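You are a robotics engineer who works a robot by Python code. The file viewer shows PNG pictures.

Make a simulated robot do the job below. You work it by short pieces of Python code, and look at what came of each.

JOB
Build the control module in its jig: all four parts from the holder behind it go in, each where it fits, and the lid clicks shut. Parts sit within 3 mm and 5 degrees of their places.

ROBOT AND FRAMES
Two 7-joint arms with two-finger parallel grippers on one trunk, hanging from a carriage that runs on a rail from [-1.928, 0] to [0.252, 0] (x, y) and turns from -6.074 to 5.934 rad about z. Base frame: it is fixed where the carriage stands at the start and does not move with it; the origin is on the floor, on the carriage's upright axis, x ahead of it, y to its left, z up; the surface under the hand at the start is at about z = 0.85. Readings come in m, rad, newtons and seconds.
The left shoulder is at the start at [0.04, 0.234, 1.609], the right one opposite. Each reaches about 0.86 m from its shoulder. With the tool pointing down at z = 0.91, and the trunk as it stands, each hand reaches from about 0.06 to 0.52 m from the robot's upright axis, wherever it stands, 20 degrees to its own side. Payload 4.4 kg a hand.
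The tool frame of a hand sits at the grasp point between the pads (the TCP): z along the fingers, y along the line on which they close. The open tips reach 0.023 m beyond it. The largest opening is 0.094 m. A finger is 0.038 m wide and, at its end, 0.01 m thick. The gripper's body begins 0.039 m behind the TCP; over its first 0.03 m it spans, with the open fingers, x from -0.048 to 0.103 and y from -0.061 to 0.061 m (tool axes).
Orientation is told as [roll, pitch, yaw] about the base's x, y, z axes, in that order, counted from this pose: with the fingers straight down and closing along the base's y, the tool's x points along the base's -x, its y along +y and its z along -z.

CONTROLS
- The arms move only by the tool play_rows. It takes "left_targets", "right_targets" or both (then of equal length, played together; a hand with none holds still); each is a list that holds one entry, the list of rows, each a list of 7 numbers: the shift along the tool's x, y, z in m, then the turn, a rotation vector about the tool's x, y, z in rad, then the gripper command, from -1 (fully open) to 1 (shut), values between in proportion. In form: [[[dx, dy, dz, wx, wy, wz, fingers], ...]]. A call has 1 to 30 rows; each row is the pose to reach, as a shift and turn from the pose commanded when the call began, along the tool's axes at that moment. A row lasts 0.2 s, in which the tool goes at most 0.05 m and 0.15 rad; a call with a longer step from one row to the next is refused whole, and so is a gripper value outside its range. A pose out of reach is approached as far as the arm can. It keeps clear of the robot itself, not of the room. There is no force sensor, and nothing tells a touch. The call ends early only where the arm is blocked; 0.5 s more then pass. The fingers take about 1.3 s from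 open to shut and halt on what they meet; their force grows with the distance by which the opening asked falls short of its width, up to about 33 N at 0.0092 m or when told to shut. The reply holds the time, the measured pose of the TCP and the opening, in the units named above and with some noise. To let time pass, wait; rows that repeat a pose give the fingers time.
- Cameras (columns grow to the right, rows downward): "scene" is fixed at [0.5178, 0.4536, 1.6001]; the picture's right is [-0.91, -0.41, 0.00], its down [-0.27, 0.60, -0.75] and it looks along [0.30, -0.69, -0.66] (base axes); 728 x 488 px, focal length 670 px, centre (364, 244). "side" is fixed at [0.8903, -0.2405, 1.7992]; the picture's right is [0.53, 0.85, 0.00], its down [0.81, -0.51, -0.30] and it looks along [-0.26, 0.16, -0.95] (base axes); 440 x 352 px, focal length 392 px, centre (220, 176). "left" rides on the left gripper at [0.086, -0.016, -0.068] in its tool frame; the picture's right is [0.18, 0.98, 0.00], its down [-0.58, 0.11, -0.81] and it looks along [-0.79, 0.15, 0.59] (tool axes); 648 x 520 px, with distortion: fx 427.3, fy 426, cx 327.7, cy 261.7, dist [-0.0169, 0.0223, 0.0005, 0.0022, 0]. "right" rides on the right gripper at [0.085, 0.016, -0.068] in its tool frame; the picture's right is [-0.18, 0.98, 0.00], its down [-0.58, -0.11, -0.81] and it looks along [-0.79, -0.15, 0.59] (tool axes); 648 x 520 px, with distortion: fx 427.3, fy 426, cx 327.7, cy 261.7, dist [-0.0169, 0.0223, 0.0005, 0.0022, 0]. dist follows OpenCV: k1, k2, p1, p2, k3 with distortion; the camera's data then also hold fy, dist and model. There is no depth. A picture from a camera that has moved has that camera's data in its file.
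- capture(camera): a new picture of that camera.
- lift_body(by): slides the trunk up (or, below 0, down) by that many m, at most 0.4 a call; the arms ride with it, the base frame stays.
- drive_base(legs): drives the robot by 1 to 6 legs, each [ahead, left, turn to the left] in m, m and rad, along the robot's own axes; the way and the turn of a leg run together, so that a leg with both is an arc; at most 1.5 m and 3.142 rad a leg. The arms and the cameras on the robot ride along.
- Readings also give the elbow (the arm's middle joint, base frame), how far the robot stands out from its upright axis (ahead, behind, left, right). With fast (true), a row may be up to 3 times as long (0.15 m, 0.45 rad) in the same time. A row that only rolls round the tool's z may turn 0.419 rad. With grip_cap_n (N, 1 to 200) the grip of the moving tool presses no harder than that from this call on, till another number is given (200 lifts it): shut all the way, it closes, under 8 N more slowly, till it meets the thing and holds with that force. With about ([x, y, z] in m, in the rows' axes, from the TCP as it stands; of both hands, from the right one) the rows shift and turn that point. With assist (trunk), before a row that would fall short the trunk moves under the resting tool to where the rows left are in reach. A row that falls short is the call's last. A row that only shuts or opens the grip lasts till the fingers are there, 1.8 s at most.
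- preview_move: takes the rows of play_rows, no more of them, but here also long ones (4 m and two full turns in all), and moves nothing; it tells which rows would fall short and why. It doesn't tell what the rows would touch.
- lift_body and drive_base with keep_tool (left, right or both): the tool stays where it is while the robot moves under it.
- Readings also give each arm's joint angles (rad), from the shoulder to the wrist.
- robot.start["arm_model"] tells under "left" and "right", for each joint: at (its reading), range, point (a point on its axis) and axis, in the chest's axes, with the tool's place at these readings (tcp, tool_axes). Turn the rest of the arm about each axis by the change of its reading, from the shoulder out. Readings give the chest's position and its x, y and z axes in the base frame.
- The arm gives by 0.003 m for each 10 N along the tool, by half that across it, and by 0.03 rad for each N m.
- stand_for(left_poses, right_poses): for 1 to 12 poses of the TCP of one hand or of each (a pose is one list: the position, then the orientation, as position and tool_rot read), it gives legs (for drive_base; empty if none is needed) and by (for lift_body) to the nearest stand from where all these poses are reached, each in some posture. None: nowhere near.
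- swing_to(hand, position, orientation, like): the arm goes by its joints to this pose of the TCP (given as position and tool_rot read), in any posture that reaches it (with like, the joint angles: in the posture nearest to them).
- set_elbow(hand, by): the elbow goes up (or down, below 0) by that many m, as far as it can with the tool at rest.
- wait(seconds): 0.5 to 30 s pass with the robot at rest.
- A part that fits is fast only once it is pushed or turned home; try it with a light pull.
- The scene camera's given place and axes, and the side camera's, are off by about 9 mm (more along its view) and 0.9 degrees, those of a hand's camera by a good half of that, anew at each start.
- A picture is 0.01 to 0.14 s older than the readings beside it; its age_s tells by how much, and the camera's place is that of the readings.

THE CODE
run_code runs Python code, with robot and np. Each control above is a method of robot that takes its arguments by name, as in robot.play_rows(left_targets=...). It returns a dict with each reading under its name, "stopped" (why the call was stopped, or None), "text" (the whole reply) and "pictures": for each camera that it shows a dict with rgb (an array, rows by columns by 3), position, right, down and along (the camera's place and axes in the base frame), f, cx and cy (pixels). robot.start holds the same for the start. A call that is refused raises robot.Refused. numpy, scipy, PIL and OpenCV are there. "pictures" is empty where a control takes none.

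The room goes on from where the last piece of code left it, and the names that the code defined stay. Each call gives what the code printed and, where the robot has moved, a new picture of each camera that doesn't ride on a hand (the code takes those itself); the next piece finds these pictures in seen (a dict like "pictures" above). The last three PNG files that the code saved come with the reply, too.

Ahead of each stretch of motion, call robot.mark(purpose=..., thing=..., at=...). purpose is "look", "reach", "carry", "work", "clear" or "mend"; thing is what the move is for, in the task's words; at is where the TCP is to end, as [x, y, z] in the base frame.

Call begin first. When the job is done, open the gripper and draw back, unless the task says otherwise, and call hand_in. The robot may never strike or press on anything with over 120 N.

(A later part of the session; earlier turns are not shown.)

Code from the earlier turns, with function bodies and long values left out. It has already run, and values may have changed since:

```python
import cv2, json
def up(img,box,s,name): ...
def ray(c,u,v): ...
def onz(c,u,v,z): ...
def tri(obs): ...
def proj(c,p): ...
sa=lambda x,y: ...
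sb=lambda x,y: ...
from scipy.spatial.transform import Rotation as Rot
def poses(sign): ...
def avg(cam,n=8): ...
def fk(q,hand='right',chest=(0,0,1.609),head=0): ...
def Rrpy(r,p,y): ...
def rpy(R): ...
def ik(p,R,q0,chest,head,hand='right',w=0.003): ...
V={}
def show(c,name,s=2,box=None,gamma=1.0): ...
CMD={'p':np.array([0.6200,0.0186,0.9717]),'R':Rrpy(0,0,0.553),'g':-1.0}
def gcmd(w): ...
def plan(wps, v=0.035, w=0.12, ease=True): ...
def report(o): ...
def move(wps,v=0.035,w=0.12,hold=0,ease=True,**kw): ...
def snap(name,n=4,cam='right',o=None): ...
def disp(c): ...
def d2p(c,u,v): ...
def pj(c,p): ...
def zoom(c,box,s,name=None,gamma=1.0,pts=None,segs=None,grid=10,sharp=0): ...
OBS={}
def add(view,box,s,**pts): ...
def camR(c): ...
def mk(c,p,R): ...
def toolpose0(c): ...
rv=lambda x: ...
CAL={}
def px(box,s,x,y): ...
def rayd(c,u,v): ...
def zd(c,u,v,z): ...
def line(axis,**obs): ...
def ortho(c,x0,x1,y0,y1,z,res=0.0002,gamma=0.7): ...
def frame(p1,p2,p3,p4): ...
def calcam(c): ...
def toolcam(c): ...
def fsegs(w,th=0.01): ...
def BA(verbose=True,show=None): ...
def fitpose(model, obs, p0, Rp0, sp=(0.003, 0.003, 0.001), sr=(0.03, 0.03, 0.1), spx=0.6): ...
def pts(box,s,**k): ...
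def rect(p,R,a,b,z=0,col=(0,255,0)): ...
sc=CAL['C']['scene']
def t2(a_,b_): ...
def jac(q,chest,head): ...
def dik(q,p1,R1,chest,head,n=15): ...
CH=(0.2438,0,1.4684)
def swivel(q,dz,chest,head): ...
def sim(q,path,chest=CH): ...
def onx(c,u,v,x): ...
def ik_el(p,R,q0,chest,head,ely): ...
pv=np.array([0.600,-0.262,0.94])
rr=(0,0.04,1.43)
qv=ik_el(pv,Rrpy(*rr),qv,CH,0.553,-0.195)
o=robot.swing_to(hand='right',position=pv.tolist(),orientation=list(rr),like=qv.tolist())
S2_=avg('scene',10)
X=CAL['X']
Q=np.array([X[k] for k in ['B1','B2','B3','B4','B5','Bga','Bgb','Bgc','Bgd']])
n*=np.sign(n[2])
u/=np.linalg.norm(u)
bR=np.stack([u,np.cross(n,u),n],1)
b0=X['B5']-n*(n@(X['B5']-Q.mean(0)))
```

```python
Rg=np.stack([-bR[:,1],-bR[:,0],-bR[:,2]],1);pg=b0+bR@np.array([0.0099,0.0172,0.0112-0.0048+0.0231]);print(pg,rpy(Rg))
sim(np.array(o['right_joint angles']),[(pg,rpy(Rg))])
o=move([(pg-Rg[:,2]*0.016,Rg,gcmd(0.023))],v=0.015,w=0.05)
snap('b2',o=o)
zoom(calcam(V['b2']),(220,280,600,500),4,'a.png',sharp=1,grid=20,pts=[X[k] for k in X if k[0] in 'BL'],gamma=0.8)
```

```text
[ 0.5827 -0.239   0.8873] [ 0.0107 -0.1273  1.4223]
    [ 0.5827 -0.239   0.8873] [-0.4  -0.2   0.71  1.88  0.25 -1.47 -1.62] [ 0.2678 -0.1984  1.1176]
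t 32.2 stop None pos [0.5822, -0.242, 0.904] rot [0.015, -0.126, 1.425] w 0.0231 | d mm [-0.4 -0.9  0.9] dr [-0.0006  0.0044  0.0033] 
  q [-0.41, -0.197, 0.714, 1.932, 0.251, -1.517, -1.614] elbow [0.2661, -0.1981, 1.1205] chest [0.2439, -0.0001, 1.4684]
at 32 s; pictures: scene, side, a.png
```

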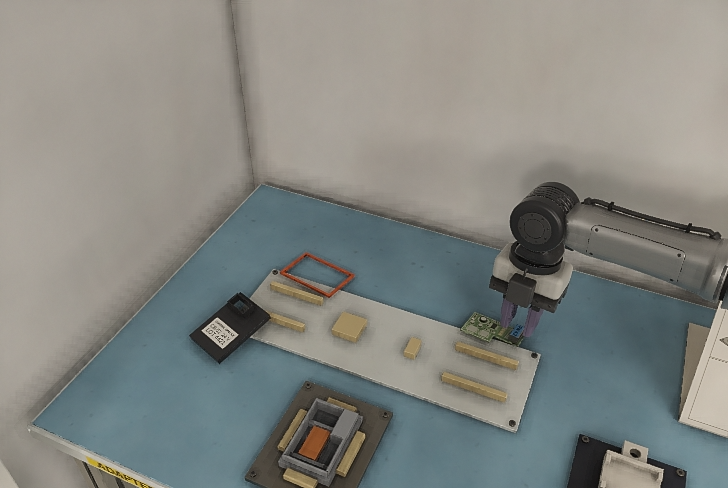

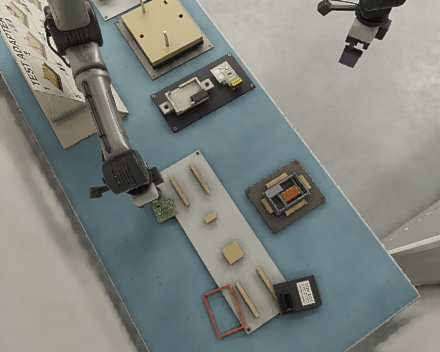

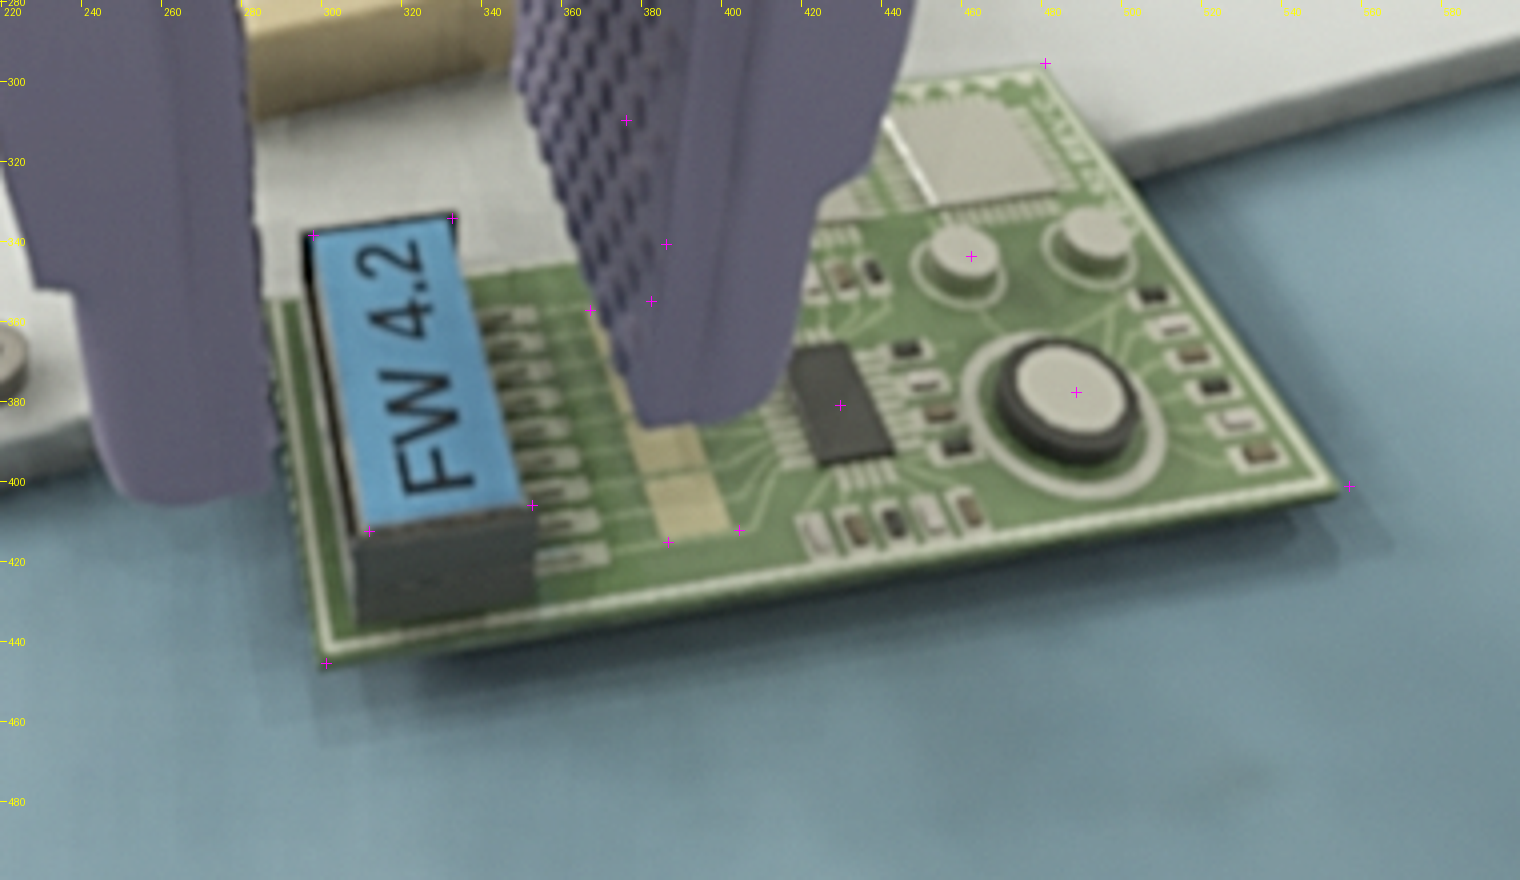

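```python
add('b2',(220,280),4,B1=(1339,489),B2=(1037,62),B5=(320,661),Bca=(1069,388),Bcb=(963,252),Bcc=(836,403),Bgb=(733,530),Bgd=(661,539),L1=(309,234),L2=(447,217),L3=(524,505),L4=(361,529))
BA(['b2'],show='')
X=CAL['X']
Q=np.array([X[k] for k in ['B1','B2','B3','B4','B5','Bga','Bgb','Bgc','Bgd']]);n=np.linalg.svd(Q-Q.mean(0))[2][2];n*=np.sign(n[2])
u=X['B1']-X['B5'];u-=n*(n@u);u/=np.linalg.norm(u);bR=np.stack([u,np.cross(n,u),n],1);b0=X['B5']-n*(n@(X['B5']-Q.mean(0)))
print(np.degrees(Rot.from_matrix(bR).as_euler('xyz')))
BM={k:bR.T@(X[k]-b0) for k in X if k[0] in 'BL'};print({k:(v*1000).round(1).tolist() for k,v in BM.items()})
tp,tR=CAL['TP']['b2'];lc=np.mean([X[k] for k in ['L1','L2','L3','L4']],0);d=tR.T@(lc-tp);print('label in tool',d,np.degrees(Rot.from_matrix(tR.T@np.stack([-bR[:,1],-bR[:,0],-bR[:,2]],1)).as_rotvec()))
step=d-np.array([0,0,0.0231-0.005]);print(step)
assert np.abs(step[:2]).max()<0.003
pg=CMD['p']+CMD['R']@step
o=move([(pg,CMD['R'],CMD['g'])],v=0.006)
assert abs(o['right_position'][2]-pg[2])<0.002
o=move([(pg,CMD['R'],1)],grip_cap_n=25)
snap('b3',o=o)
zoom(calcam(V['b3']),(220,250,600,480),4,'a.png',sharp=1,grid=20,pts=[X[k] for k in X if k[0] in 'BL'],gamma=0.8)
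```

```text
cost 51.8174878412061 439 mount [ 0.0014 -0.0006 -0.004  -0.0075  0.0096  0.0006 -0.0008  0.0009 -0.    ] sd [0.0003 0.0003 0.0006 0.0016 0.0017 0.0017 0.0002 0.0002 0.0005]
b2 [ 0.0002 -0.0002  0.     -0.0002 -0.0003 -0.0002] {'B1': [0.1, -0.3], 'B2': [0.2, -0.0], 'B5': [-0.1, -0.0], 'Bca': [-0.0, 0.2], 'Bcb': [0.2, 0.2], 'Bcc': [-0.3, 0.1], 'Bgb': [-0.1, -0.1], 'Bgd': [0.1, 0.1], 'L1': [-0.2, 0.0], 'L2': [-0.0, 0.0], 'L3': [0.1, -0.1], 'L4': [0.1, 0.0]}
F [[-1.2, 0.4], [-0.3, 0.3], [0.2, 0.3], [0.0, -0.1], [0.3, 0.1], [-0.0, -0.5], [0.7, -1.3]]
[ 7.6871  0.9045 -8.3693]
{'B1': [83.7, -0.0, -0.5], 'B2': [83.4, 52.1, 0.5], 'B3': [38.0, 52.1, -0.1], 'B4': [37.1, 35.5, -0.3], 'B5': [-0.0, -0.0, -0.3], 'Bca': [64.7, 10.8, 2.9], 'Bcb': [62.8, 26.7, 2.7], 'Bcc': [46.1, 14.8, 0.2], 'Bga': [27.9, 28.9, 0.0], 'Bgb': [33.5, 4.6, 0.5], 'Bgc': [33.8, 29.3, -0.6], 'Bgd': [27.6, 4.6, 0.8], 'L1': [3.8, 31.8, 11.2], 'L2': [15.8, 31.8, 11.0], 'L3': [15.8, 2.9, 11.0], 'L4': [3.7, 2.6, 11.5]}
label in tool [-0.0004  0.0001  0.0351] [-0.0498 -0.5287  0.1145]
[-0.0004  0.0001  0.017 ]
t 33.2 stop None pos [0.5826, -0.2387, 0.8867] rot [0.014, -0.126, 1.425] w 0.0231 | d mm [-0.1 -0.2  0.3] dr [-0.0008  0.0034  0.0031] 
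  q [-0.403, -0.195, 0.703, 1.876, 0.244, -1.466, -1.618] elbow [0.27, -0.2002, 1.1197] chest [0.2439, -0.0001, 1.4684]
t 34.3 stop None pos [0.5826, -0.2388, 0.8867] rot [0.014, -0.126, 1.425] w 0.0129 | d mm [-0.1 -0.3  0.3] dr [-0.0008  0.0034  0.0031] 
  q [-0.403, -0.195, 0.703, 1.876, 0.244, -1.466, -1.618] elbow [0.27, -0.2002, 1.1197] chest [0.2438, -0.0001, 1.4684]
at 34 s; pictures: scene, side, a.png
```

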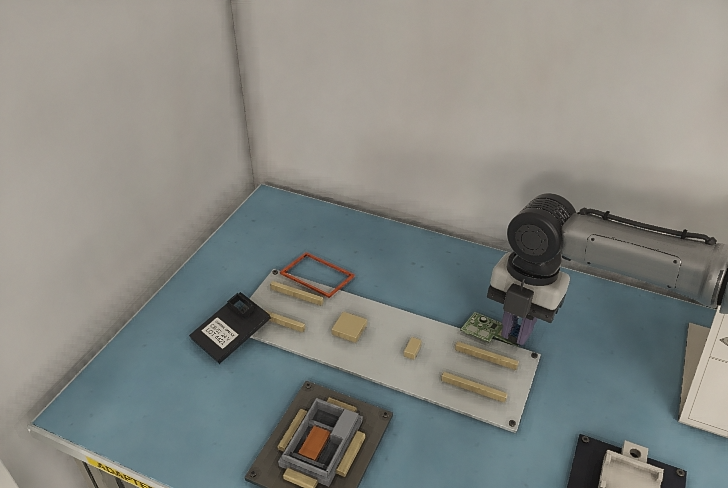

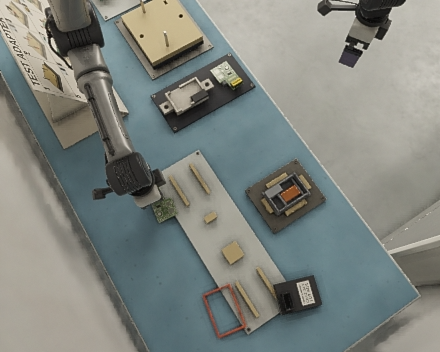

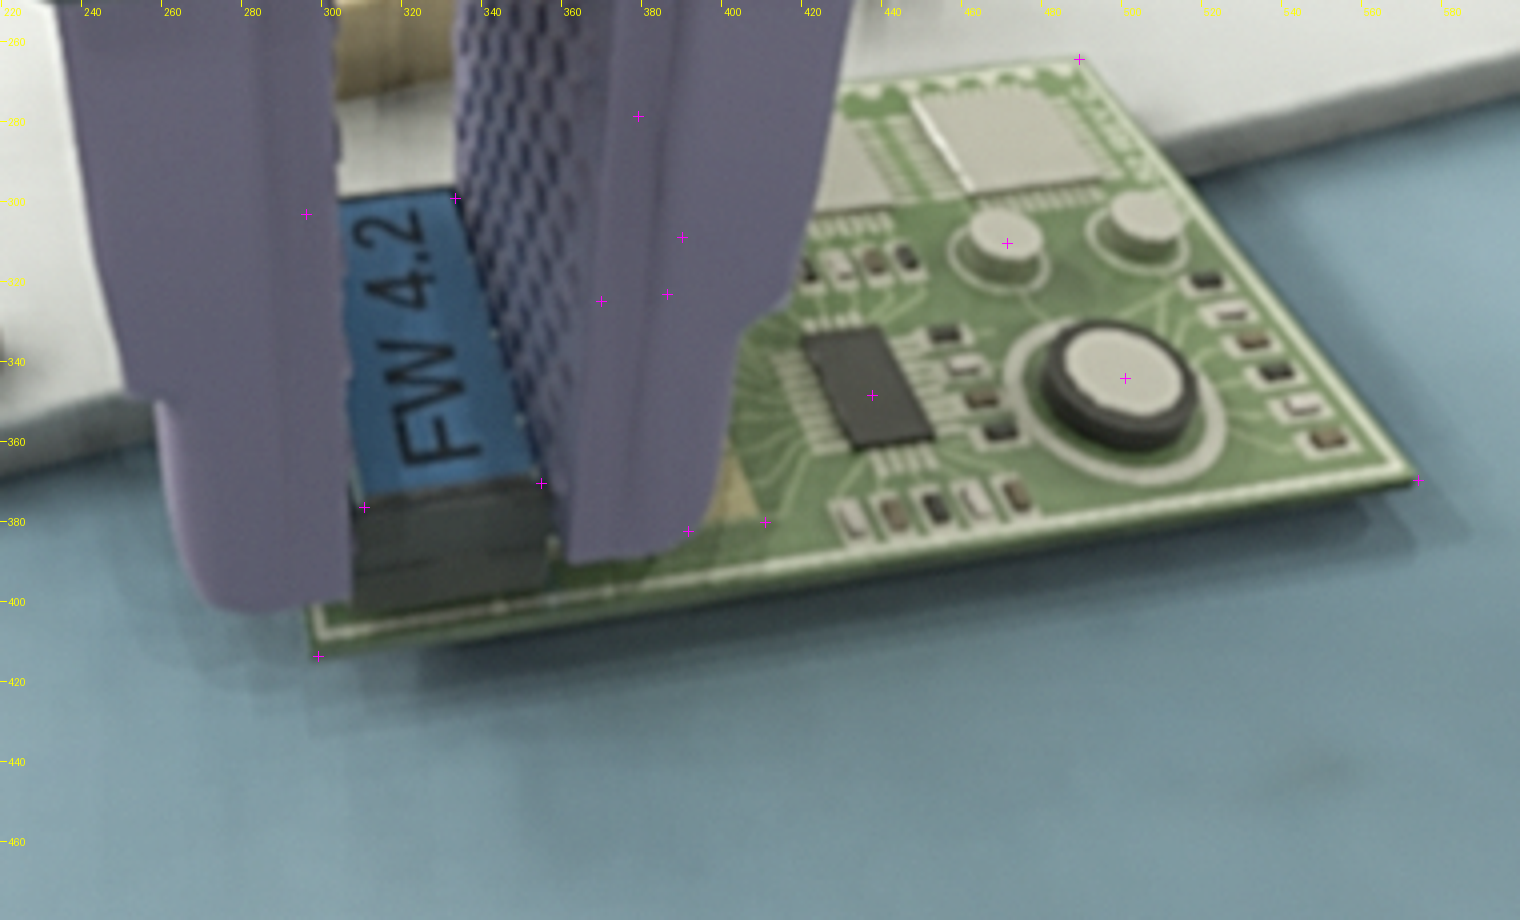

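```python
path=[(pg+[0,0,0.02],rpy(CMD['R'])),([0.595,-0.22,0.945],(0,-0.08,1.6)),([0.70,-0.08,0.95],(0,0,2.45)),([0.765,0.0,0.94],(0,0,3.05)),([0.7705,0.0074,0.928],(0,0,np.pi))]
sim(np.array(o['right_joint angles']),path)
robot.mark(purpose='carry',thing='circuit board',at=[0.771,0.0074,0.902])
o=move([(np.array(p_),Rrpy(*r_),1) for p_,r_ in path],v=[0.012,0.025,0.035,0.03,0.012],w=0.13)
snap('b4',o=o);show(V['b4'],'a.png')
```

```text
[ 0.5827 -0.2385  0.9064] [-0.41 -0.2   0.71  1.95  0.25 -1.52 -1.61] [ 0.2642 -0.1987  1.119 ]
    [0.595, -0.22, 0.945] [-0.42 -0.16  0.61  2.07  0.19 -1.64 -1.66] [ 0.2694 -0.2091  1.1177]
    [0.7, -0.08, 0.95] [-0.13  0.07  0.15  1.84  0.09 -1.72 -2.02] [ 0.4019 -0.2135  1.0942]
    [0.765, 0.0, 0.94] [ 0.13  0.17 -0.09  1.54  0.18 -1.65 -2.41] [ 0.4992 -0.1905  1.1059]
    [0.7705, 0.0074, 0.928] [ 0.15  0.18 -0.13  1.48  0.2  -1.61 -2.48] [ 0.5087 -0.1877  1.1085]
t 38.1 stop None pos [0.7694, 0.008, 0.9276] rot [0.002, -0.002, 3.136] w 0.0128 | d mm [-1.1  0.6 -0.4] dr [-0.002   0.002  -0.0056] 
  q [0.157, 0.216, -0.169, 1.475, 0.237, -1.599, -2.438] elbow [0.5182, -0.1947, 1.1144] chest [0.2438, 0.0, 1.4686]
at 38 s; pictures: scene, side, a.png
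```

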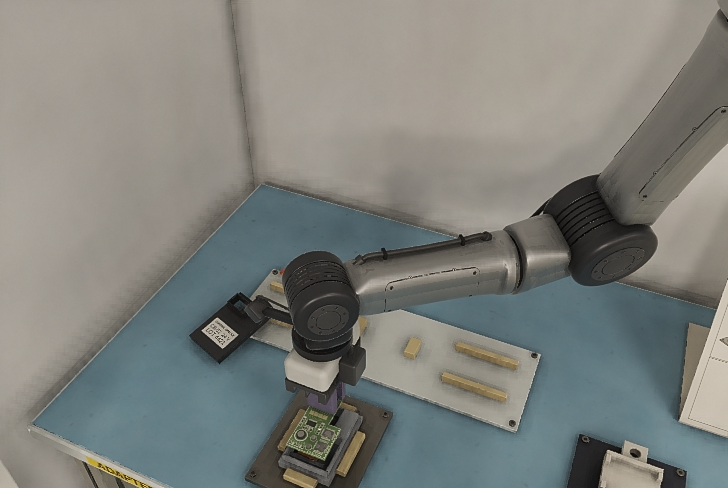

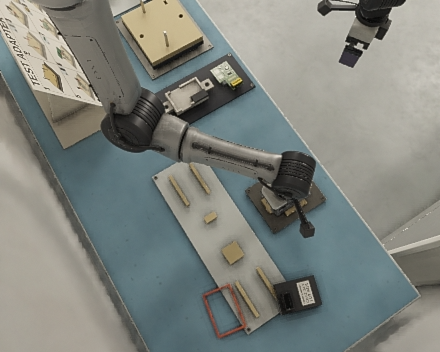

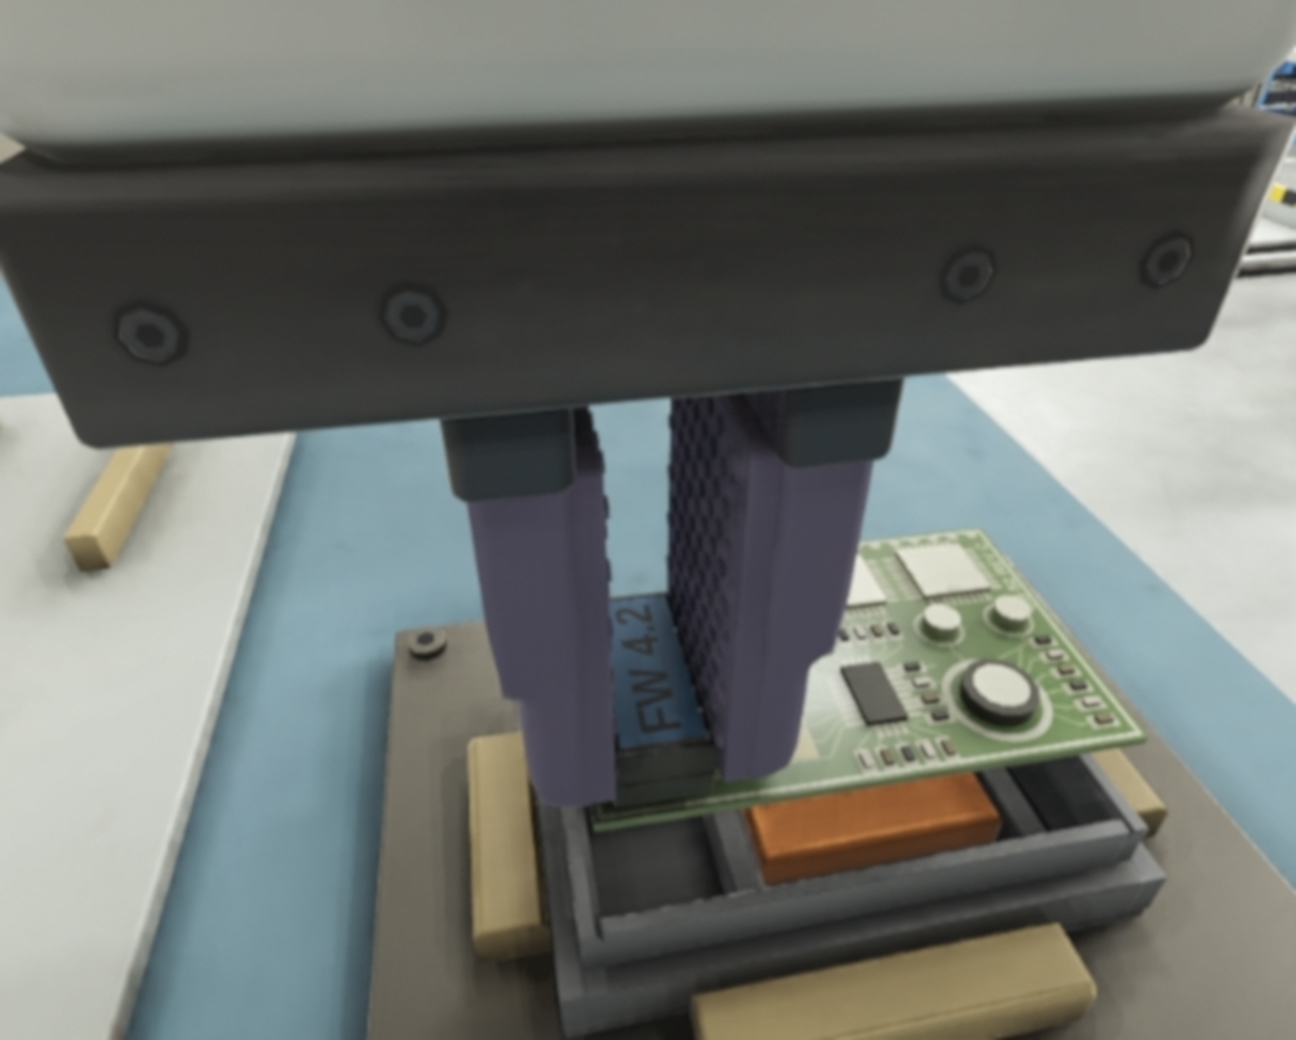

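```python
X=CAL['X'];c=calcam(V['b4'])
zoom(c,(180,300,400,520),6,'a.png',sharp=1,grid=20,pts=[X[k] for k in ['J4','PC4','H1','H2']],gamma=0.7)
zoom(c,(400,255,600,500),5,'b.png',sharp=1,grid=20,pts=[X[k] for k in ['J4','PC4','H1','H2']],gamma=0.9)
```

```text
at 38 s; pictures: a.png, b.png
```

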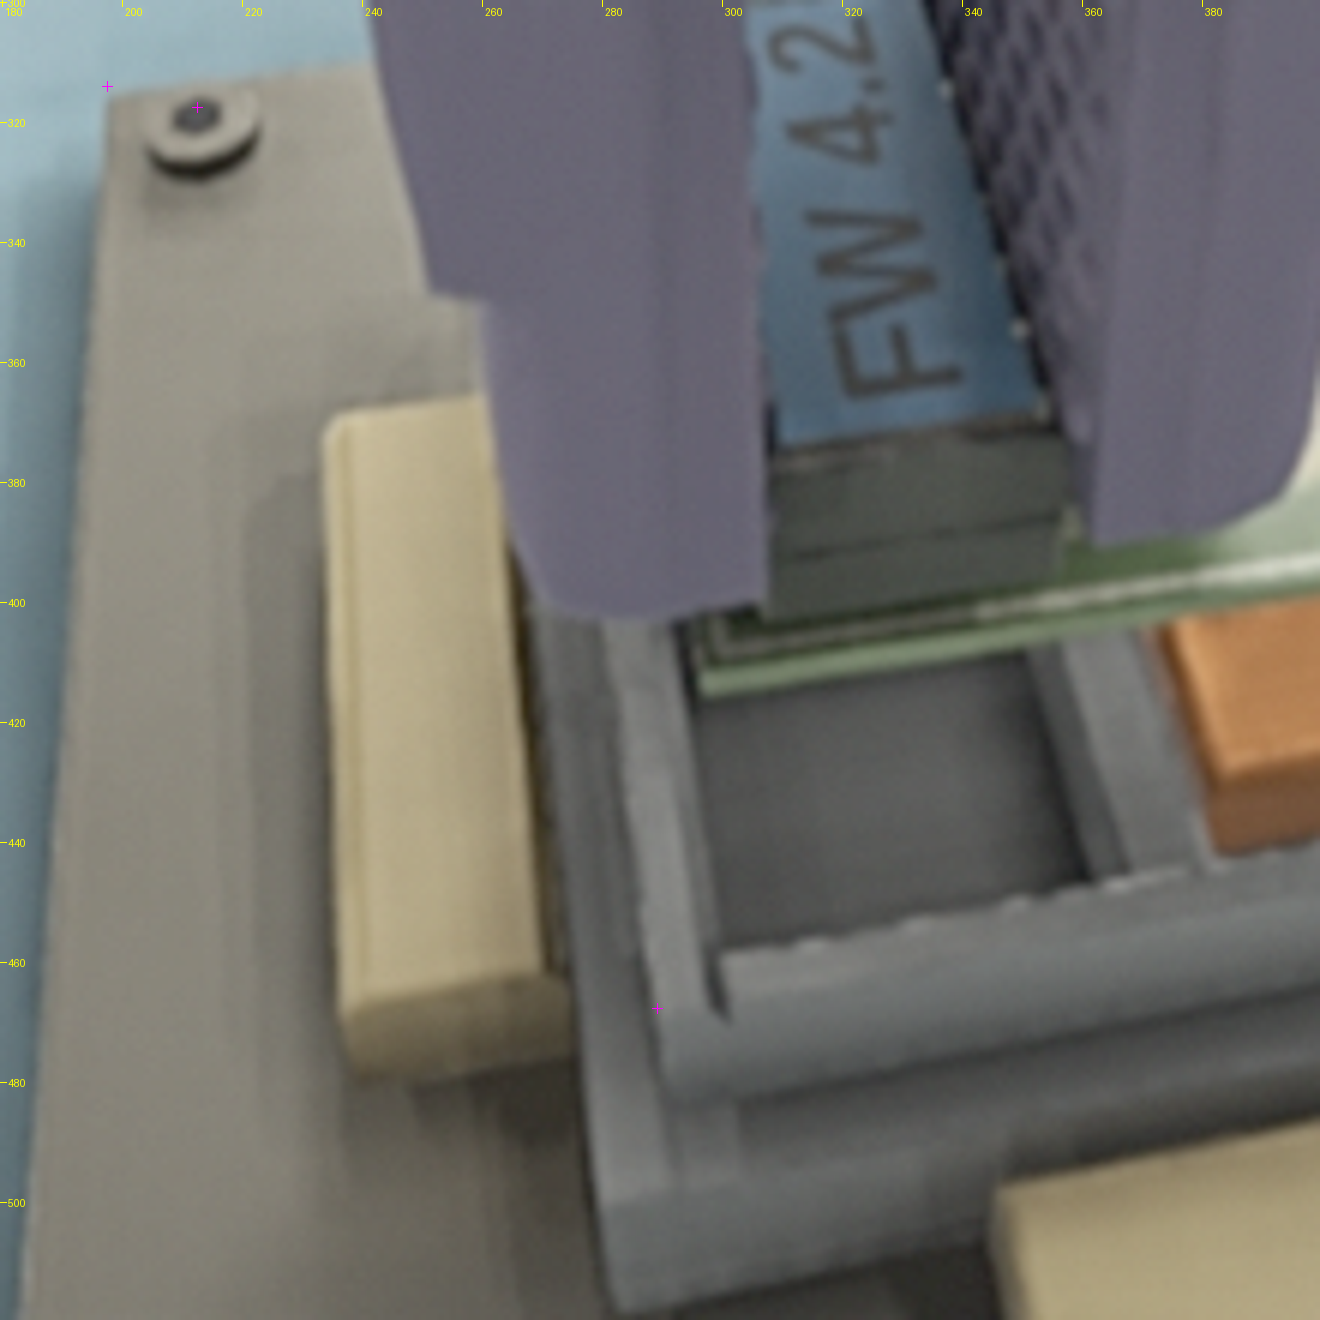

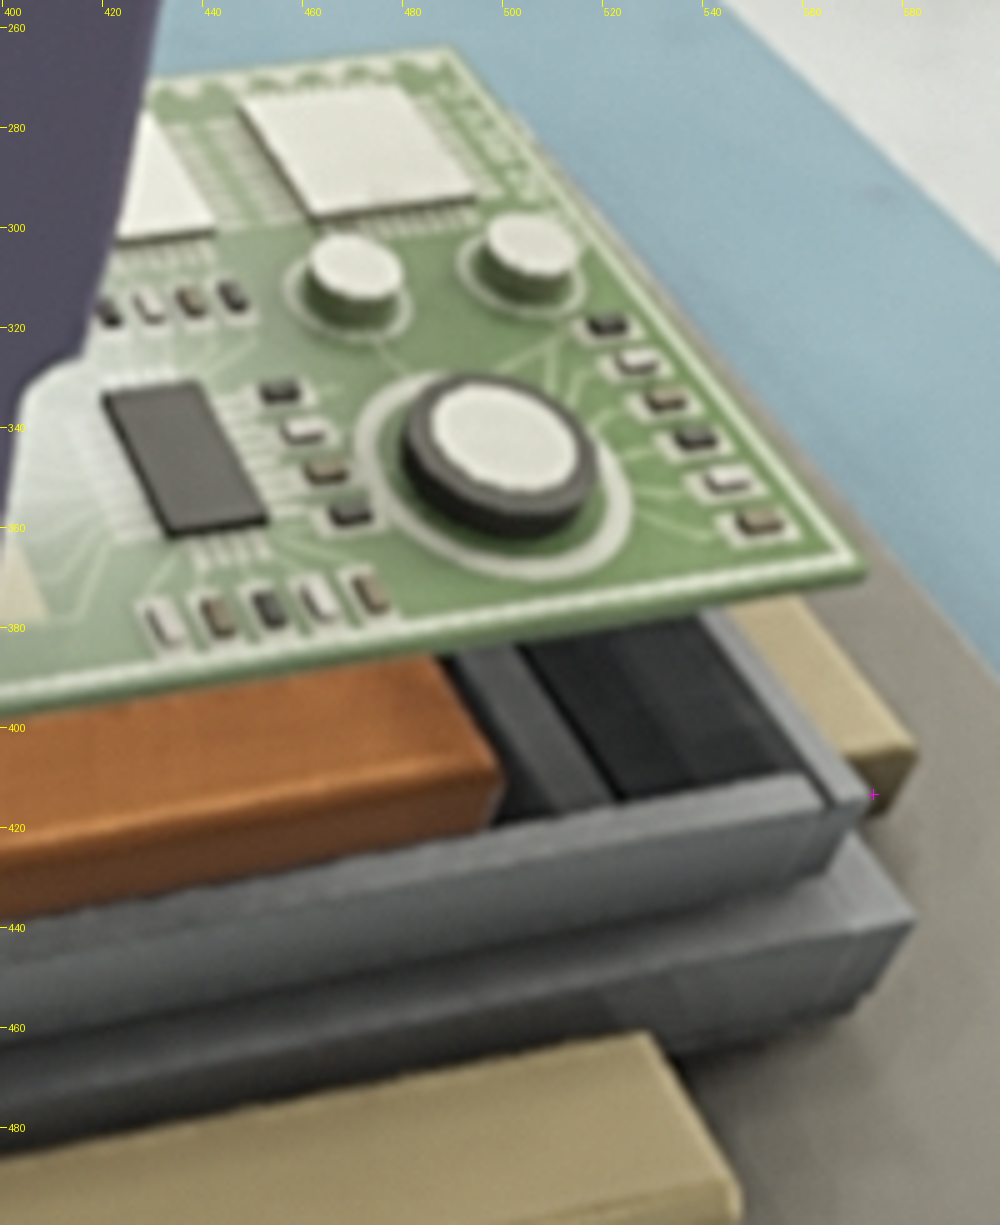

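```python
add('b4',(180,300),6,J4=(197,117),PC4=(108,100),h2=(657,1035),l2=(606,1203))
add('b4',(400,255),5,h1=(868,797),l1=(917,917))
add('v13',(150,300),4,h1=(818,93),h2=(1083,868),k3=(333,545),k1=(536,510))
add('v12',(100,250),4,h3=(395,155),k3=(349,688),k1=(700,673),l3=(345,212))
BA(['b4','v13'],show='hklJ')
c=CAL['C']['b4'];tp,tR=CAL['TP']['b4']
for z in (0.869,0.870,0.871): print(z,zd(c,*OBS['b4']['l1'],z),zd(c,*OBS['b4']['l2'],z),zd(CAL['C']['v12'],*OBS['v12']['l3'],z))
for z in (0.8785,0.879,0.8795): print(z,zd(c,*OBS['b4']['h1'],z),zd(c,*OBS['b4']['h2'],z),zd(CAL['C']['v12'],*OBS['v12']['h3'],z))
ob=pts((400,255),5,B1=(868,567),B2=(450,45),Bca=(506,439),Bcb=(356,267),Bcc=(185,454),Bgb=(50,621));ob.update(pts((180,300),6,B5=(697,675),L4=(779,447),L3=(1052,408)))
Rb0=np.array([[0,-1,0],[-1,0,0],[0,0,-1.]])
tb,tRb=fitpose(BM,[(toolcam(V['b4']),ob)],np.array([0.0172,0.0099,0.0293]),Rb0,sp=(0.001,0.0004,0.0007),sr=(0.02,0.02,0.01))
print('tool',tp,rpy(tR));print('board',tp+tR@tb,np.degrees(Rot.from_matrix(tR@tRb).as_euler('xyz')))
for k in ['B1','B2','B3','B4','B5']: print(k,tp+tR@(tb+tRb@BM[k]))
```

```text
cost 54.865740330021936 471 mount [ 0.0015 -0.0007 -0.0041 -0.008   0.0102  0.001  -0.0008  0.0009 -0.    ] sd [0.0003 0.0003 0.0006 0.0016 0.0016 0.0016 0.0002 0.0002 0.0005]
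b4 [-0.0004  0.0002  0.     -0.0005  0.0005  0.0002] {'J4': [-0.0, -0.0], 'PC4': [-0.1, -0.1], 'h2': [0.4, -0.2], 'h1': [-0.2, 0.2]}
v13 [ 0.0002 -0.0007  0.0002 -0.0002 -0.0002  0.    ] {'h1': [-0.1, -0.4], 'h2': [0.3, 0.4], 'k3': [-0.1, -0.0], 'k1': [0.1, 0.0]}
F [[-1.3, 0.4], [-0.4, 0.3], [0.1, 0.3], [0.1, -0.0], [0.3, 0.1], [-0.2, -0.5], [0.6, -1.3]]
J1 [0.8195 0.112  0.8609] [0.6 0.4 0.8]
J2 [ 0.8191 -0.0319  0.861 ] [0.5 0.3 0.7]
J3 [0.7053 0.1122 0.8609] [0.3 0.3 0.7]
J4 [ 0.7052 -0.0318  0.8612] [0.3 0.2 0.7]
h1 [0.792  0.0849 0.8801] [0.4 0.8 1. ]
h2 [ 0.7925 -0.0059  0.8785] [0.4 0.3 0.9]
k1 [0.7513 0.0307 0.8829] [0.5 2.  2.7]
k3 [0.7328 0.0268 0.8879] [0.3 2.6 3.5]
0.869 [0.7945 0.0909 0.869 ] [ 0.7954 -0.0093  0.869 ] [0.728  0.0906 0.869 ]
0.87 [0.795  0.0901 0.87  ] [ 0.7958 -0.0093  0.87  ] [0.7281 0.0893 0.87  ]
0.871 [0.7955 0.0894 0.871 ] [ 0.7963 -0.0093  0.871 ] [0.7282 0.0879 0.871 ]
0.8785 [0.791  0.0863 0.8785] [ 0.7926 -0.006   0.8785] [0.7322 0.0858 0.8785]
0.879 [0.7913 0.0859 0.879 ] [ 0.7928 -0.006   0.879 ] [0.7322 0.0851 0.879 ]
0.8795 [0.7916 0.0855 0.8795] [ 0.7931 -0.006   0.8795] [0.7322 0.0844 0.8795]
pose [0.0176 0.01   0.0285] [-179.27   -0.45  -89.97] sd [0.3  0.11 0.4 ] [0.26 0.34 0.16] res [ 0.6  0.3 -0.8 -0.8 -0.5 -0.1  0.1  0.6  0.3  1.1  0.3 -0.7  1.6 -0.7 -0.4 -0.2 -1.2  0.5]
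tool [0.7696 0.0081 0.9277] [ 0.002  -0.0014  3.137 ]
board [ 0.7872 -0.002   0.8992] [ 0.8099  0.5626 89.7103]
B1 [0.7876 0.0817 0.8978]
B2 [0.7355 0.0816 0.8996]
B3 [0.7353 0.0362 0.8995]
B4 [0.7519 0.0353 0.899 ]
B5 [ 0.7872 -0.002   0.8989]
at 38 s; pictures: none, as the robot has not moved
```

```python
def correct(tp,tR,tb,tRb,ptar,Rtar,ref):
    # command that puts the part's point ref at ptar with attitude Rtar, given the measured tool pose
    Rt=Rtar@tRb.T; pt=ptar-Rt@(tb+tRb@np.array(ref))
    return CMD['p']+(pt-tp), (Rt@tR.T)@CMD['R']
Rz=lambda d:Rot.from_euler('z',np.radians(d)).as_matrix()
pcm,Rcm=correct(tp,tR,tb,tRb,np.array([0.7622,0.0398,0.8825]),Rz(90.5),[0.0418,0.026,0]);print(pcm,rpy(Rcm))
o=move([(pcm+[0,0,0.005],Rcm,1),(pcm,Rcm,1)],v=[0.007,0.004],w=0.02)
snap('b5',o=o);c=calcam(V['b5']);tp,tR=toolpose0(V['b5'])
def hseg(cx,cy,yaw,z=0.879):
    p=np.array([cx,cy,z]);return rect(p,Rz(yaw),0.030,0.046,0)+rect(p,Rz(yaw),0.034,0.050,-0.009,(0,255,255))
zoom(c,(180,250,600,500),3,'a.png',sharp=1,grid=20,pts=[X[k] for k in ['J4','PC4']],segs=hseg(0.7622,0.0398,0.5),gamma=0.8)
zoom(c,(250,370,400,480),9,'b.png',sharp=1,grid=20,gamma=0.7)
zoom(c,(450,250,620,420),7,'c.png',sharp=1,grid=20,gamma=0.9)
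```

```text
[0.7713 0.0071 0.9112] [-0.0097  0.0142 -3.1278]
t 39.2 stop None pos [0.7712, 0.0073, 0.9096] rot [-0.013, 0.01, -3.129] w 0.0128 | d mm [-0.1  0.2 -1.6] dr [ 0.0032  0.0042 -0.0012] 
  q [0.154, 0.218, -0.178, 1.428, 0.243, -1.527, -2.459] elbow [0.5145, -0.196, 1.1137] chest [0.2438, -0.0001, 1.4686]
at 39 s; pictures: scene, side, a.png, b.png, c.png
```

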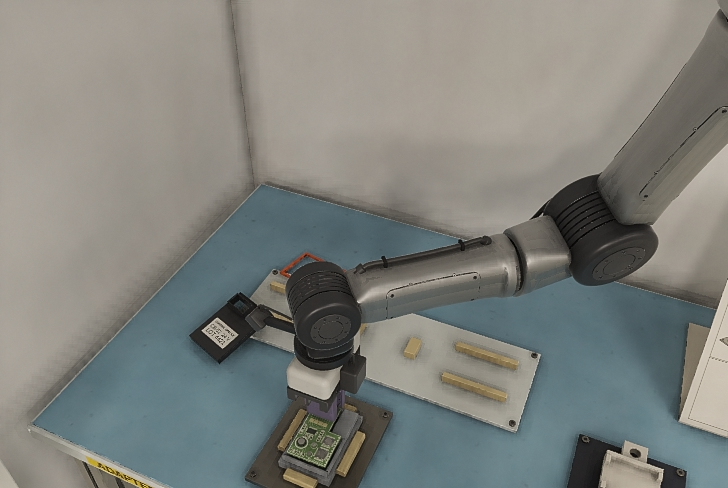

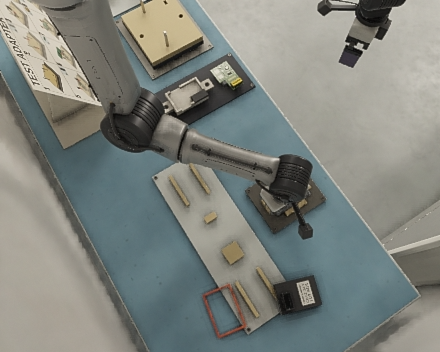

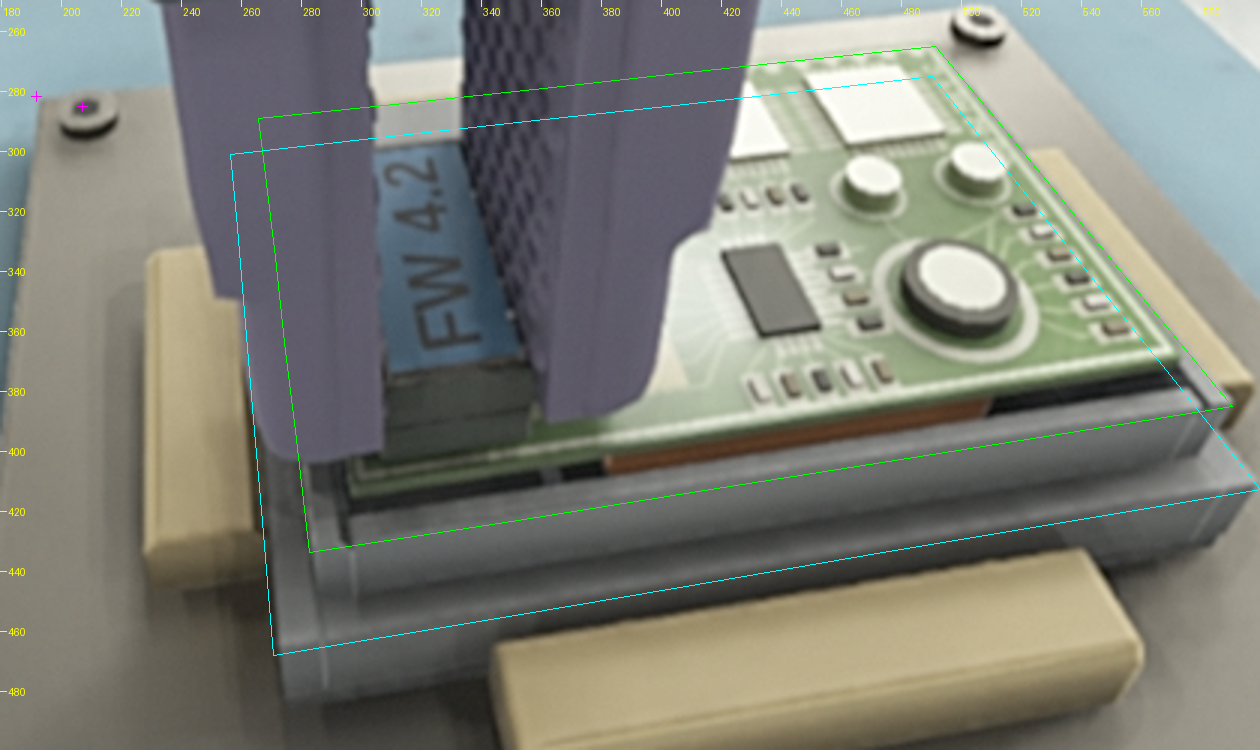

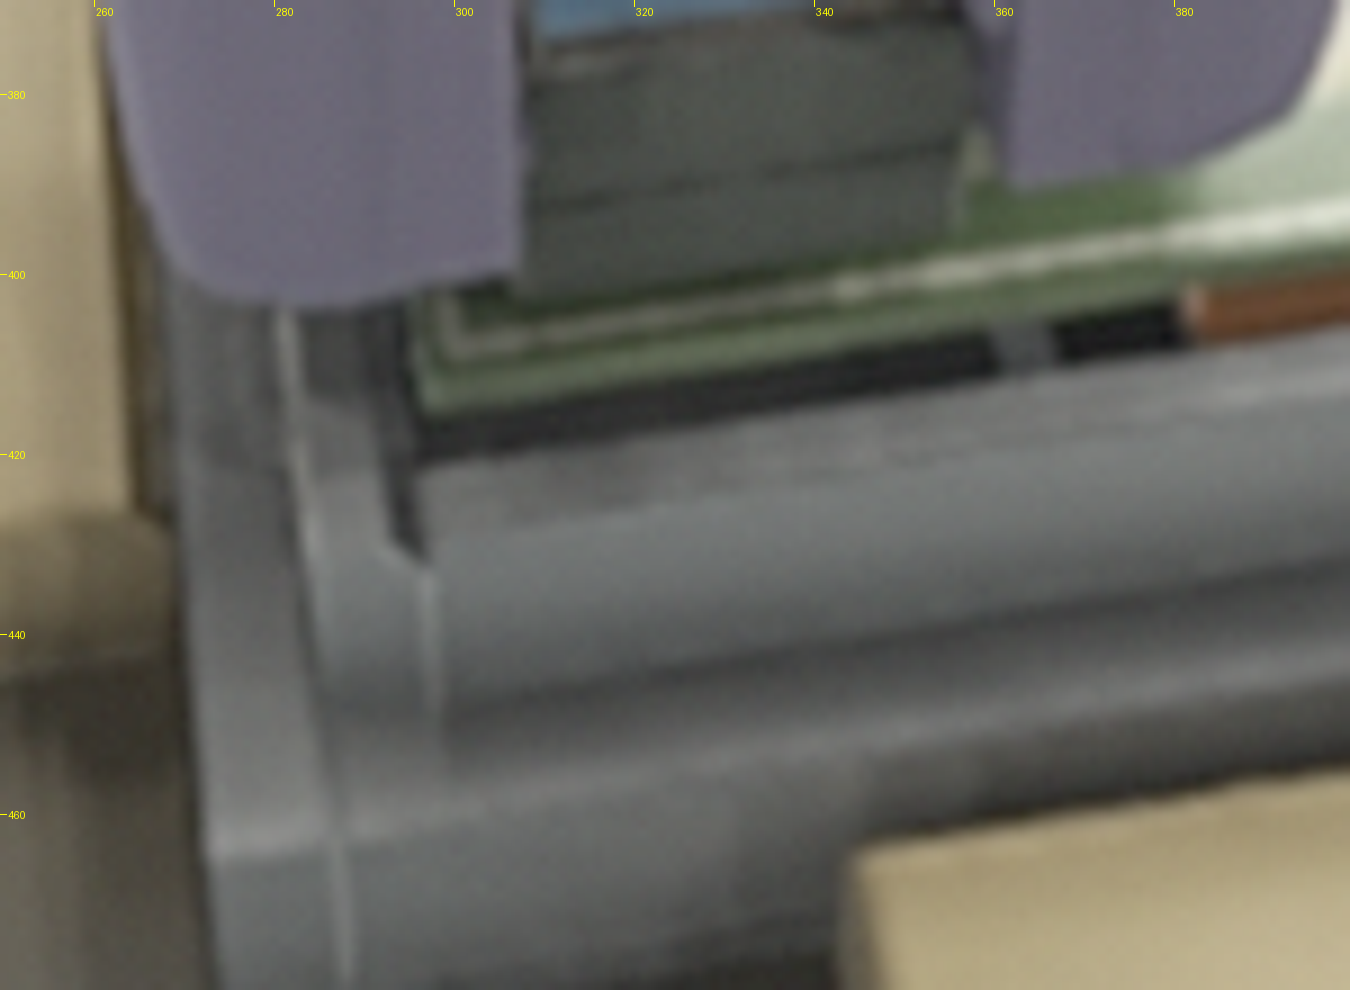

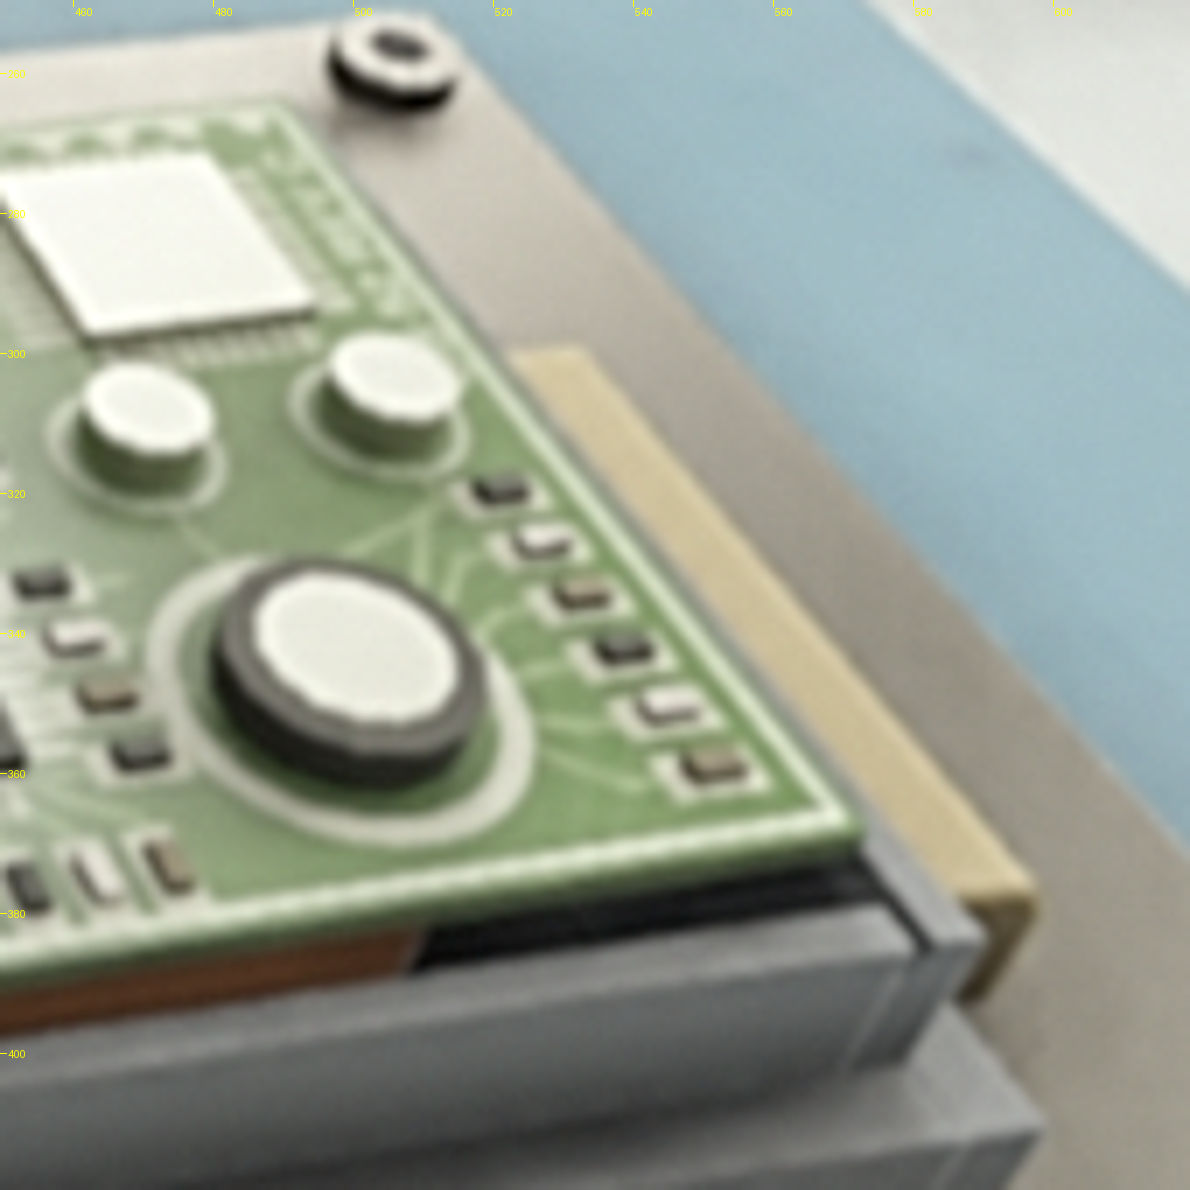

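```python
add('b5',(450,250),7,h1=(982,937),J3=(400,45),l1=(1043,1124))
add('b5',(250,370),9,h2=(313,553),l2=(207,855))
add('b5',(180,250),3,J4=(86,107))
BA(['b5'],show='hl')
c=CAL['C']['b5'];tp,tR=CAL['TP']['b5']
print('rim',zd(c,*OBS['b5']['h1'],0.879),zd(c,*OBS['b5']['h2'],0.879))
print('tool',tp,rpy(tR),CMD['p']);print('board centre',tp+tR@(tb+tRb@np.array([0.0418,0.026,0])),np.degrees(Rot.from_matrix(tR@tRb).as_euler('xyz')))
for k in ['B1','B2','B3','B4','B5']: print(k,tp+tR@(tb+tRb@BM[k]))
V['s15']=mk(avg('scene',8),sc['position'],camR(sc));V['s15']=mk(V['s15'],CAL['C']['scene']['position'],camR(CAL['C']['scene']))
zoom(V['s15'],(275,392,368,488),11,'a.png',gamma=0.8,segs=hseg(0.7622,0.0398,0.5)[:4],pts=[tp+tR@(tb+tRb@BM[k]) for k in ['B1','B2','B3','B4','B5']])
```

```text
cost 59.7980424388178 493 mount [ 0.0016 -0.0007 -0.0042 -0.0079  0.0105  0.0013 -0.0008  0.0009 -0.    ] sd [0.0003 0.0002 0.0005 0.0016 0.0016 0.0014 0.0002 0.0001 0.0005]
b5 [ 0.0004 -0.0002 -0.0001 -0.0001  0.0006  0.0006] {'h1': [-0.2, -0.3], 'J3': [0.1, 0.1], 'l1': [-0.0, -0.0], 'h2': [-0.3, 0.8], 'l2': [0.6, -0.1], 'J4': [-0.1, -0.1]}
F [[-1.3, 0.4], [-0.4, 0.2], [0.3, 0.4], [0.2, 0.0], [0.4, 0.0], [-0.2, -0.5], [0.7, -1.3]]
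h1 [0.792  0.0853 0.8798] [0.4 0.5 0.8]
h2 [ 0.7924 -0.0058  0.8788] [0.3 0.3 0.7]
l1 [0.7941 0.0919 0.8677] [2.  3.1 3.8]
l2 [ 0.7939 -0.0095  0.866 ] [2.2 0.3 4.4]
rim [0.7916 0.086  0.879 ] [ 0.7922 -0.0057  0.879 ]
tool [0.7708 0.0077 0.9107] [-0.0127  0.0109 -3.1286] [0.7713 0.0071 0.9112]
board centre [0.7624 0.0398 0.8825] [ 0.1091 -0.2843 90.7173]
B1 [0.7878 0.082  0.8822]
B2 [0.7357 0.081  0.8833]
B3 [0.7363 0.0356 0.8825]
B4 [0.7529 0.035  0.8823]
B5 [ 0.7889 -0.0017  0.882 ]
at 39 s; pictures: a.png
```

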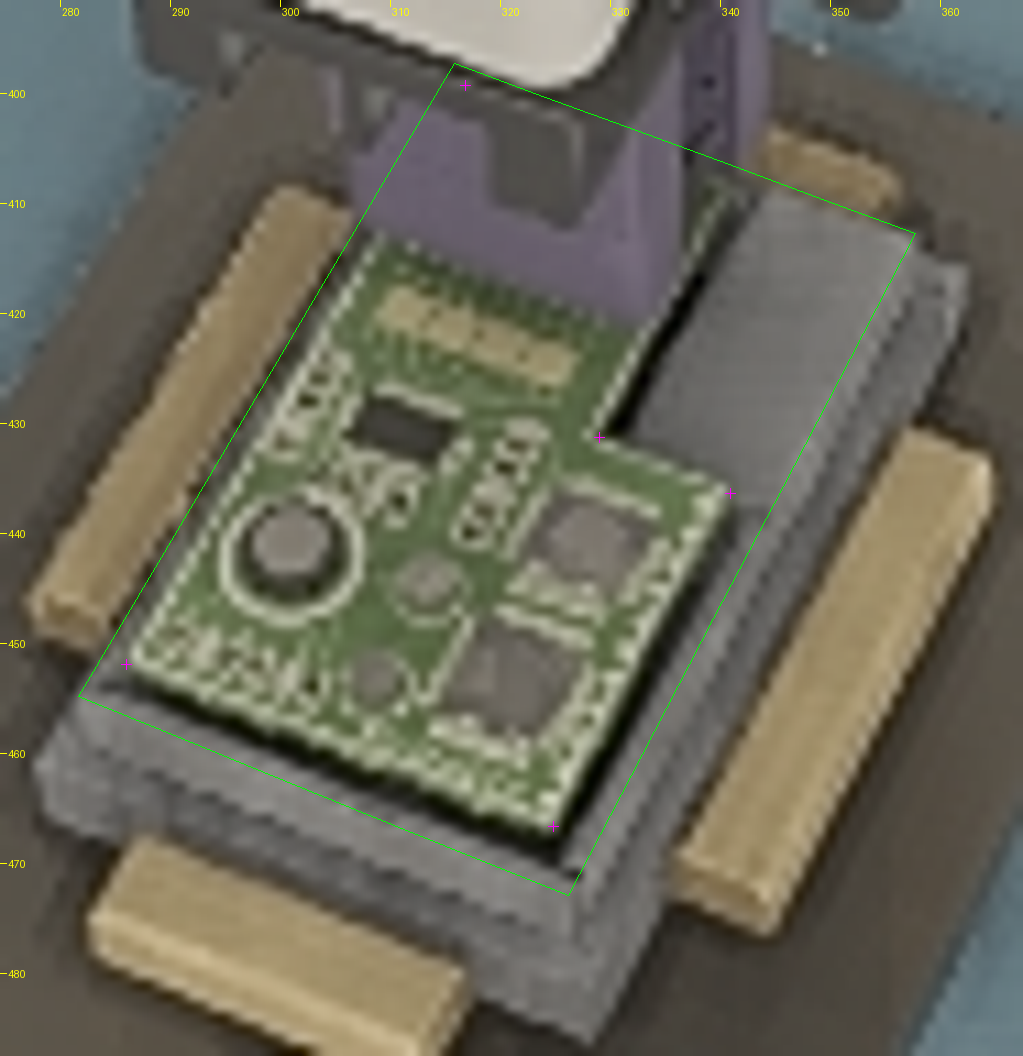

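```python
pcm,Rcm=correct(tp,tR,tb,tRb,np.array([0.7621,0.0398,0.8742]),Rz(90.45),[0.0418,0.026,0]);print(pcm,rpy(Rcm))
o=move([(pcm+[0,0,0.0065],Rcm,1),(pcm,Rcm,1)],v=0.002,w=0.02)
snap('b6',o=o);c=calcam(V['b6'])
zoom(c,(180,230,620,480),3,'a.png',sharp=1,grid=20,pts=[CAL['X'][k] for k in ['J4','J3']]+[toolpose0(V['b6'])[0]+toolpose0(V['b6'])[1]@(tb+tRb@BM[k]) for k in ['Bca','Bcb','Bcc','B2']],segs=hseg(0.7622,0.0398,0.5)[:4],gamma=0.8)
d=V['b6']['rgb'].astype(int)-V['b5']['rgb']
def shift(ca,cb,box):
    x0,y0,x1,y1=box;A_=cv2.cvtColor(disp(ca),cv2.COLOR_RGB2GRAY).astype(np.float32);B_=cv2.cvtColor(disp(cb),cv2.COLOR_RGB2GRAY).astype(np.float32)
    m=12;r_=cv2.matchTemplate(B_[y0-m:y1+m,x0-m:x1+m],A_[y0:y1,x0:x1],cv2.TM_CCOEFF_NORMED);j,i=np.unravel_index(r_.argmax(),r_.shape)
    sub=lambda a,b,c:(a-c)/(2*(a-2*b+c))
    if not(0<i<2*m and 0<j<2*m): return i-m,j-m,r_.max()
    return round(i-m+sub(*r_[j,i-1:i+2]),2),round(j-m+sub(*r_[j-1:j+2,i]),2),round(float(r_.max()),2)
print(shift(V['b5'],V['b6'],(475,325,530,370)),shift(V['b5'],V['b6'],(310,320,350,372)))
```

```text
[0.7709 0.0073 0.903 ] [-0.0048  0.0161 -3.1324]
t 40.7 stop None pos [0.7728, 0.008, 0.9034] rot [-0.004, 0.015, -3.129] w 0.0128 | d mm [1.9 0.7 0.4] dr [-0.0008  0.0011  0.0034] 
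  q [0.159, 0.216, -0.187, 1.398, 0.234, -1.506, -2.457] elbow [0.5155, -0.196, 1.1139] chest [0.2438, -0.0001, 1.4686]
(np.float64(-0.03), np.float64(0.13), 0.98) (np.float64(0.04), np.float64(-0.01), 1.0)
at 41 s; pictures: scene, side, a.png
```

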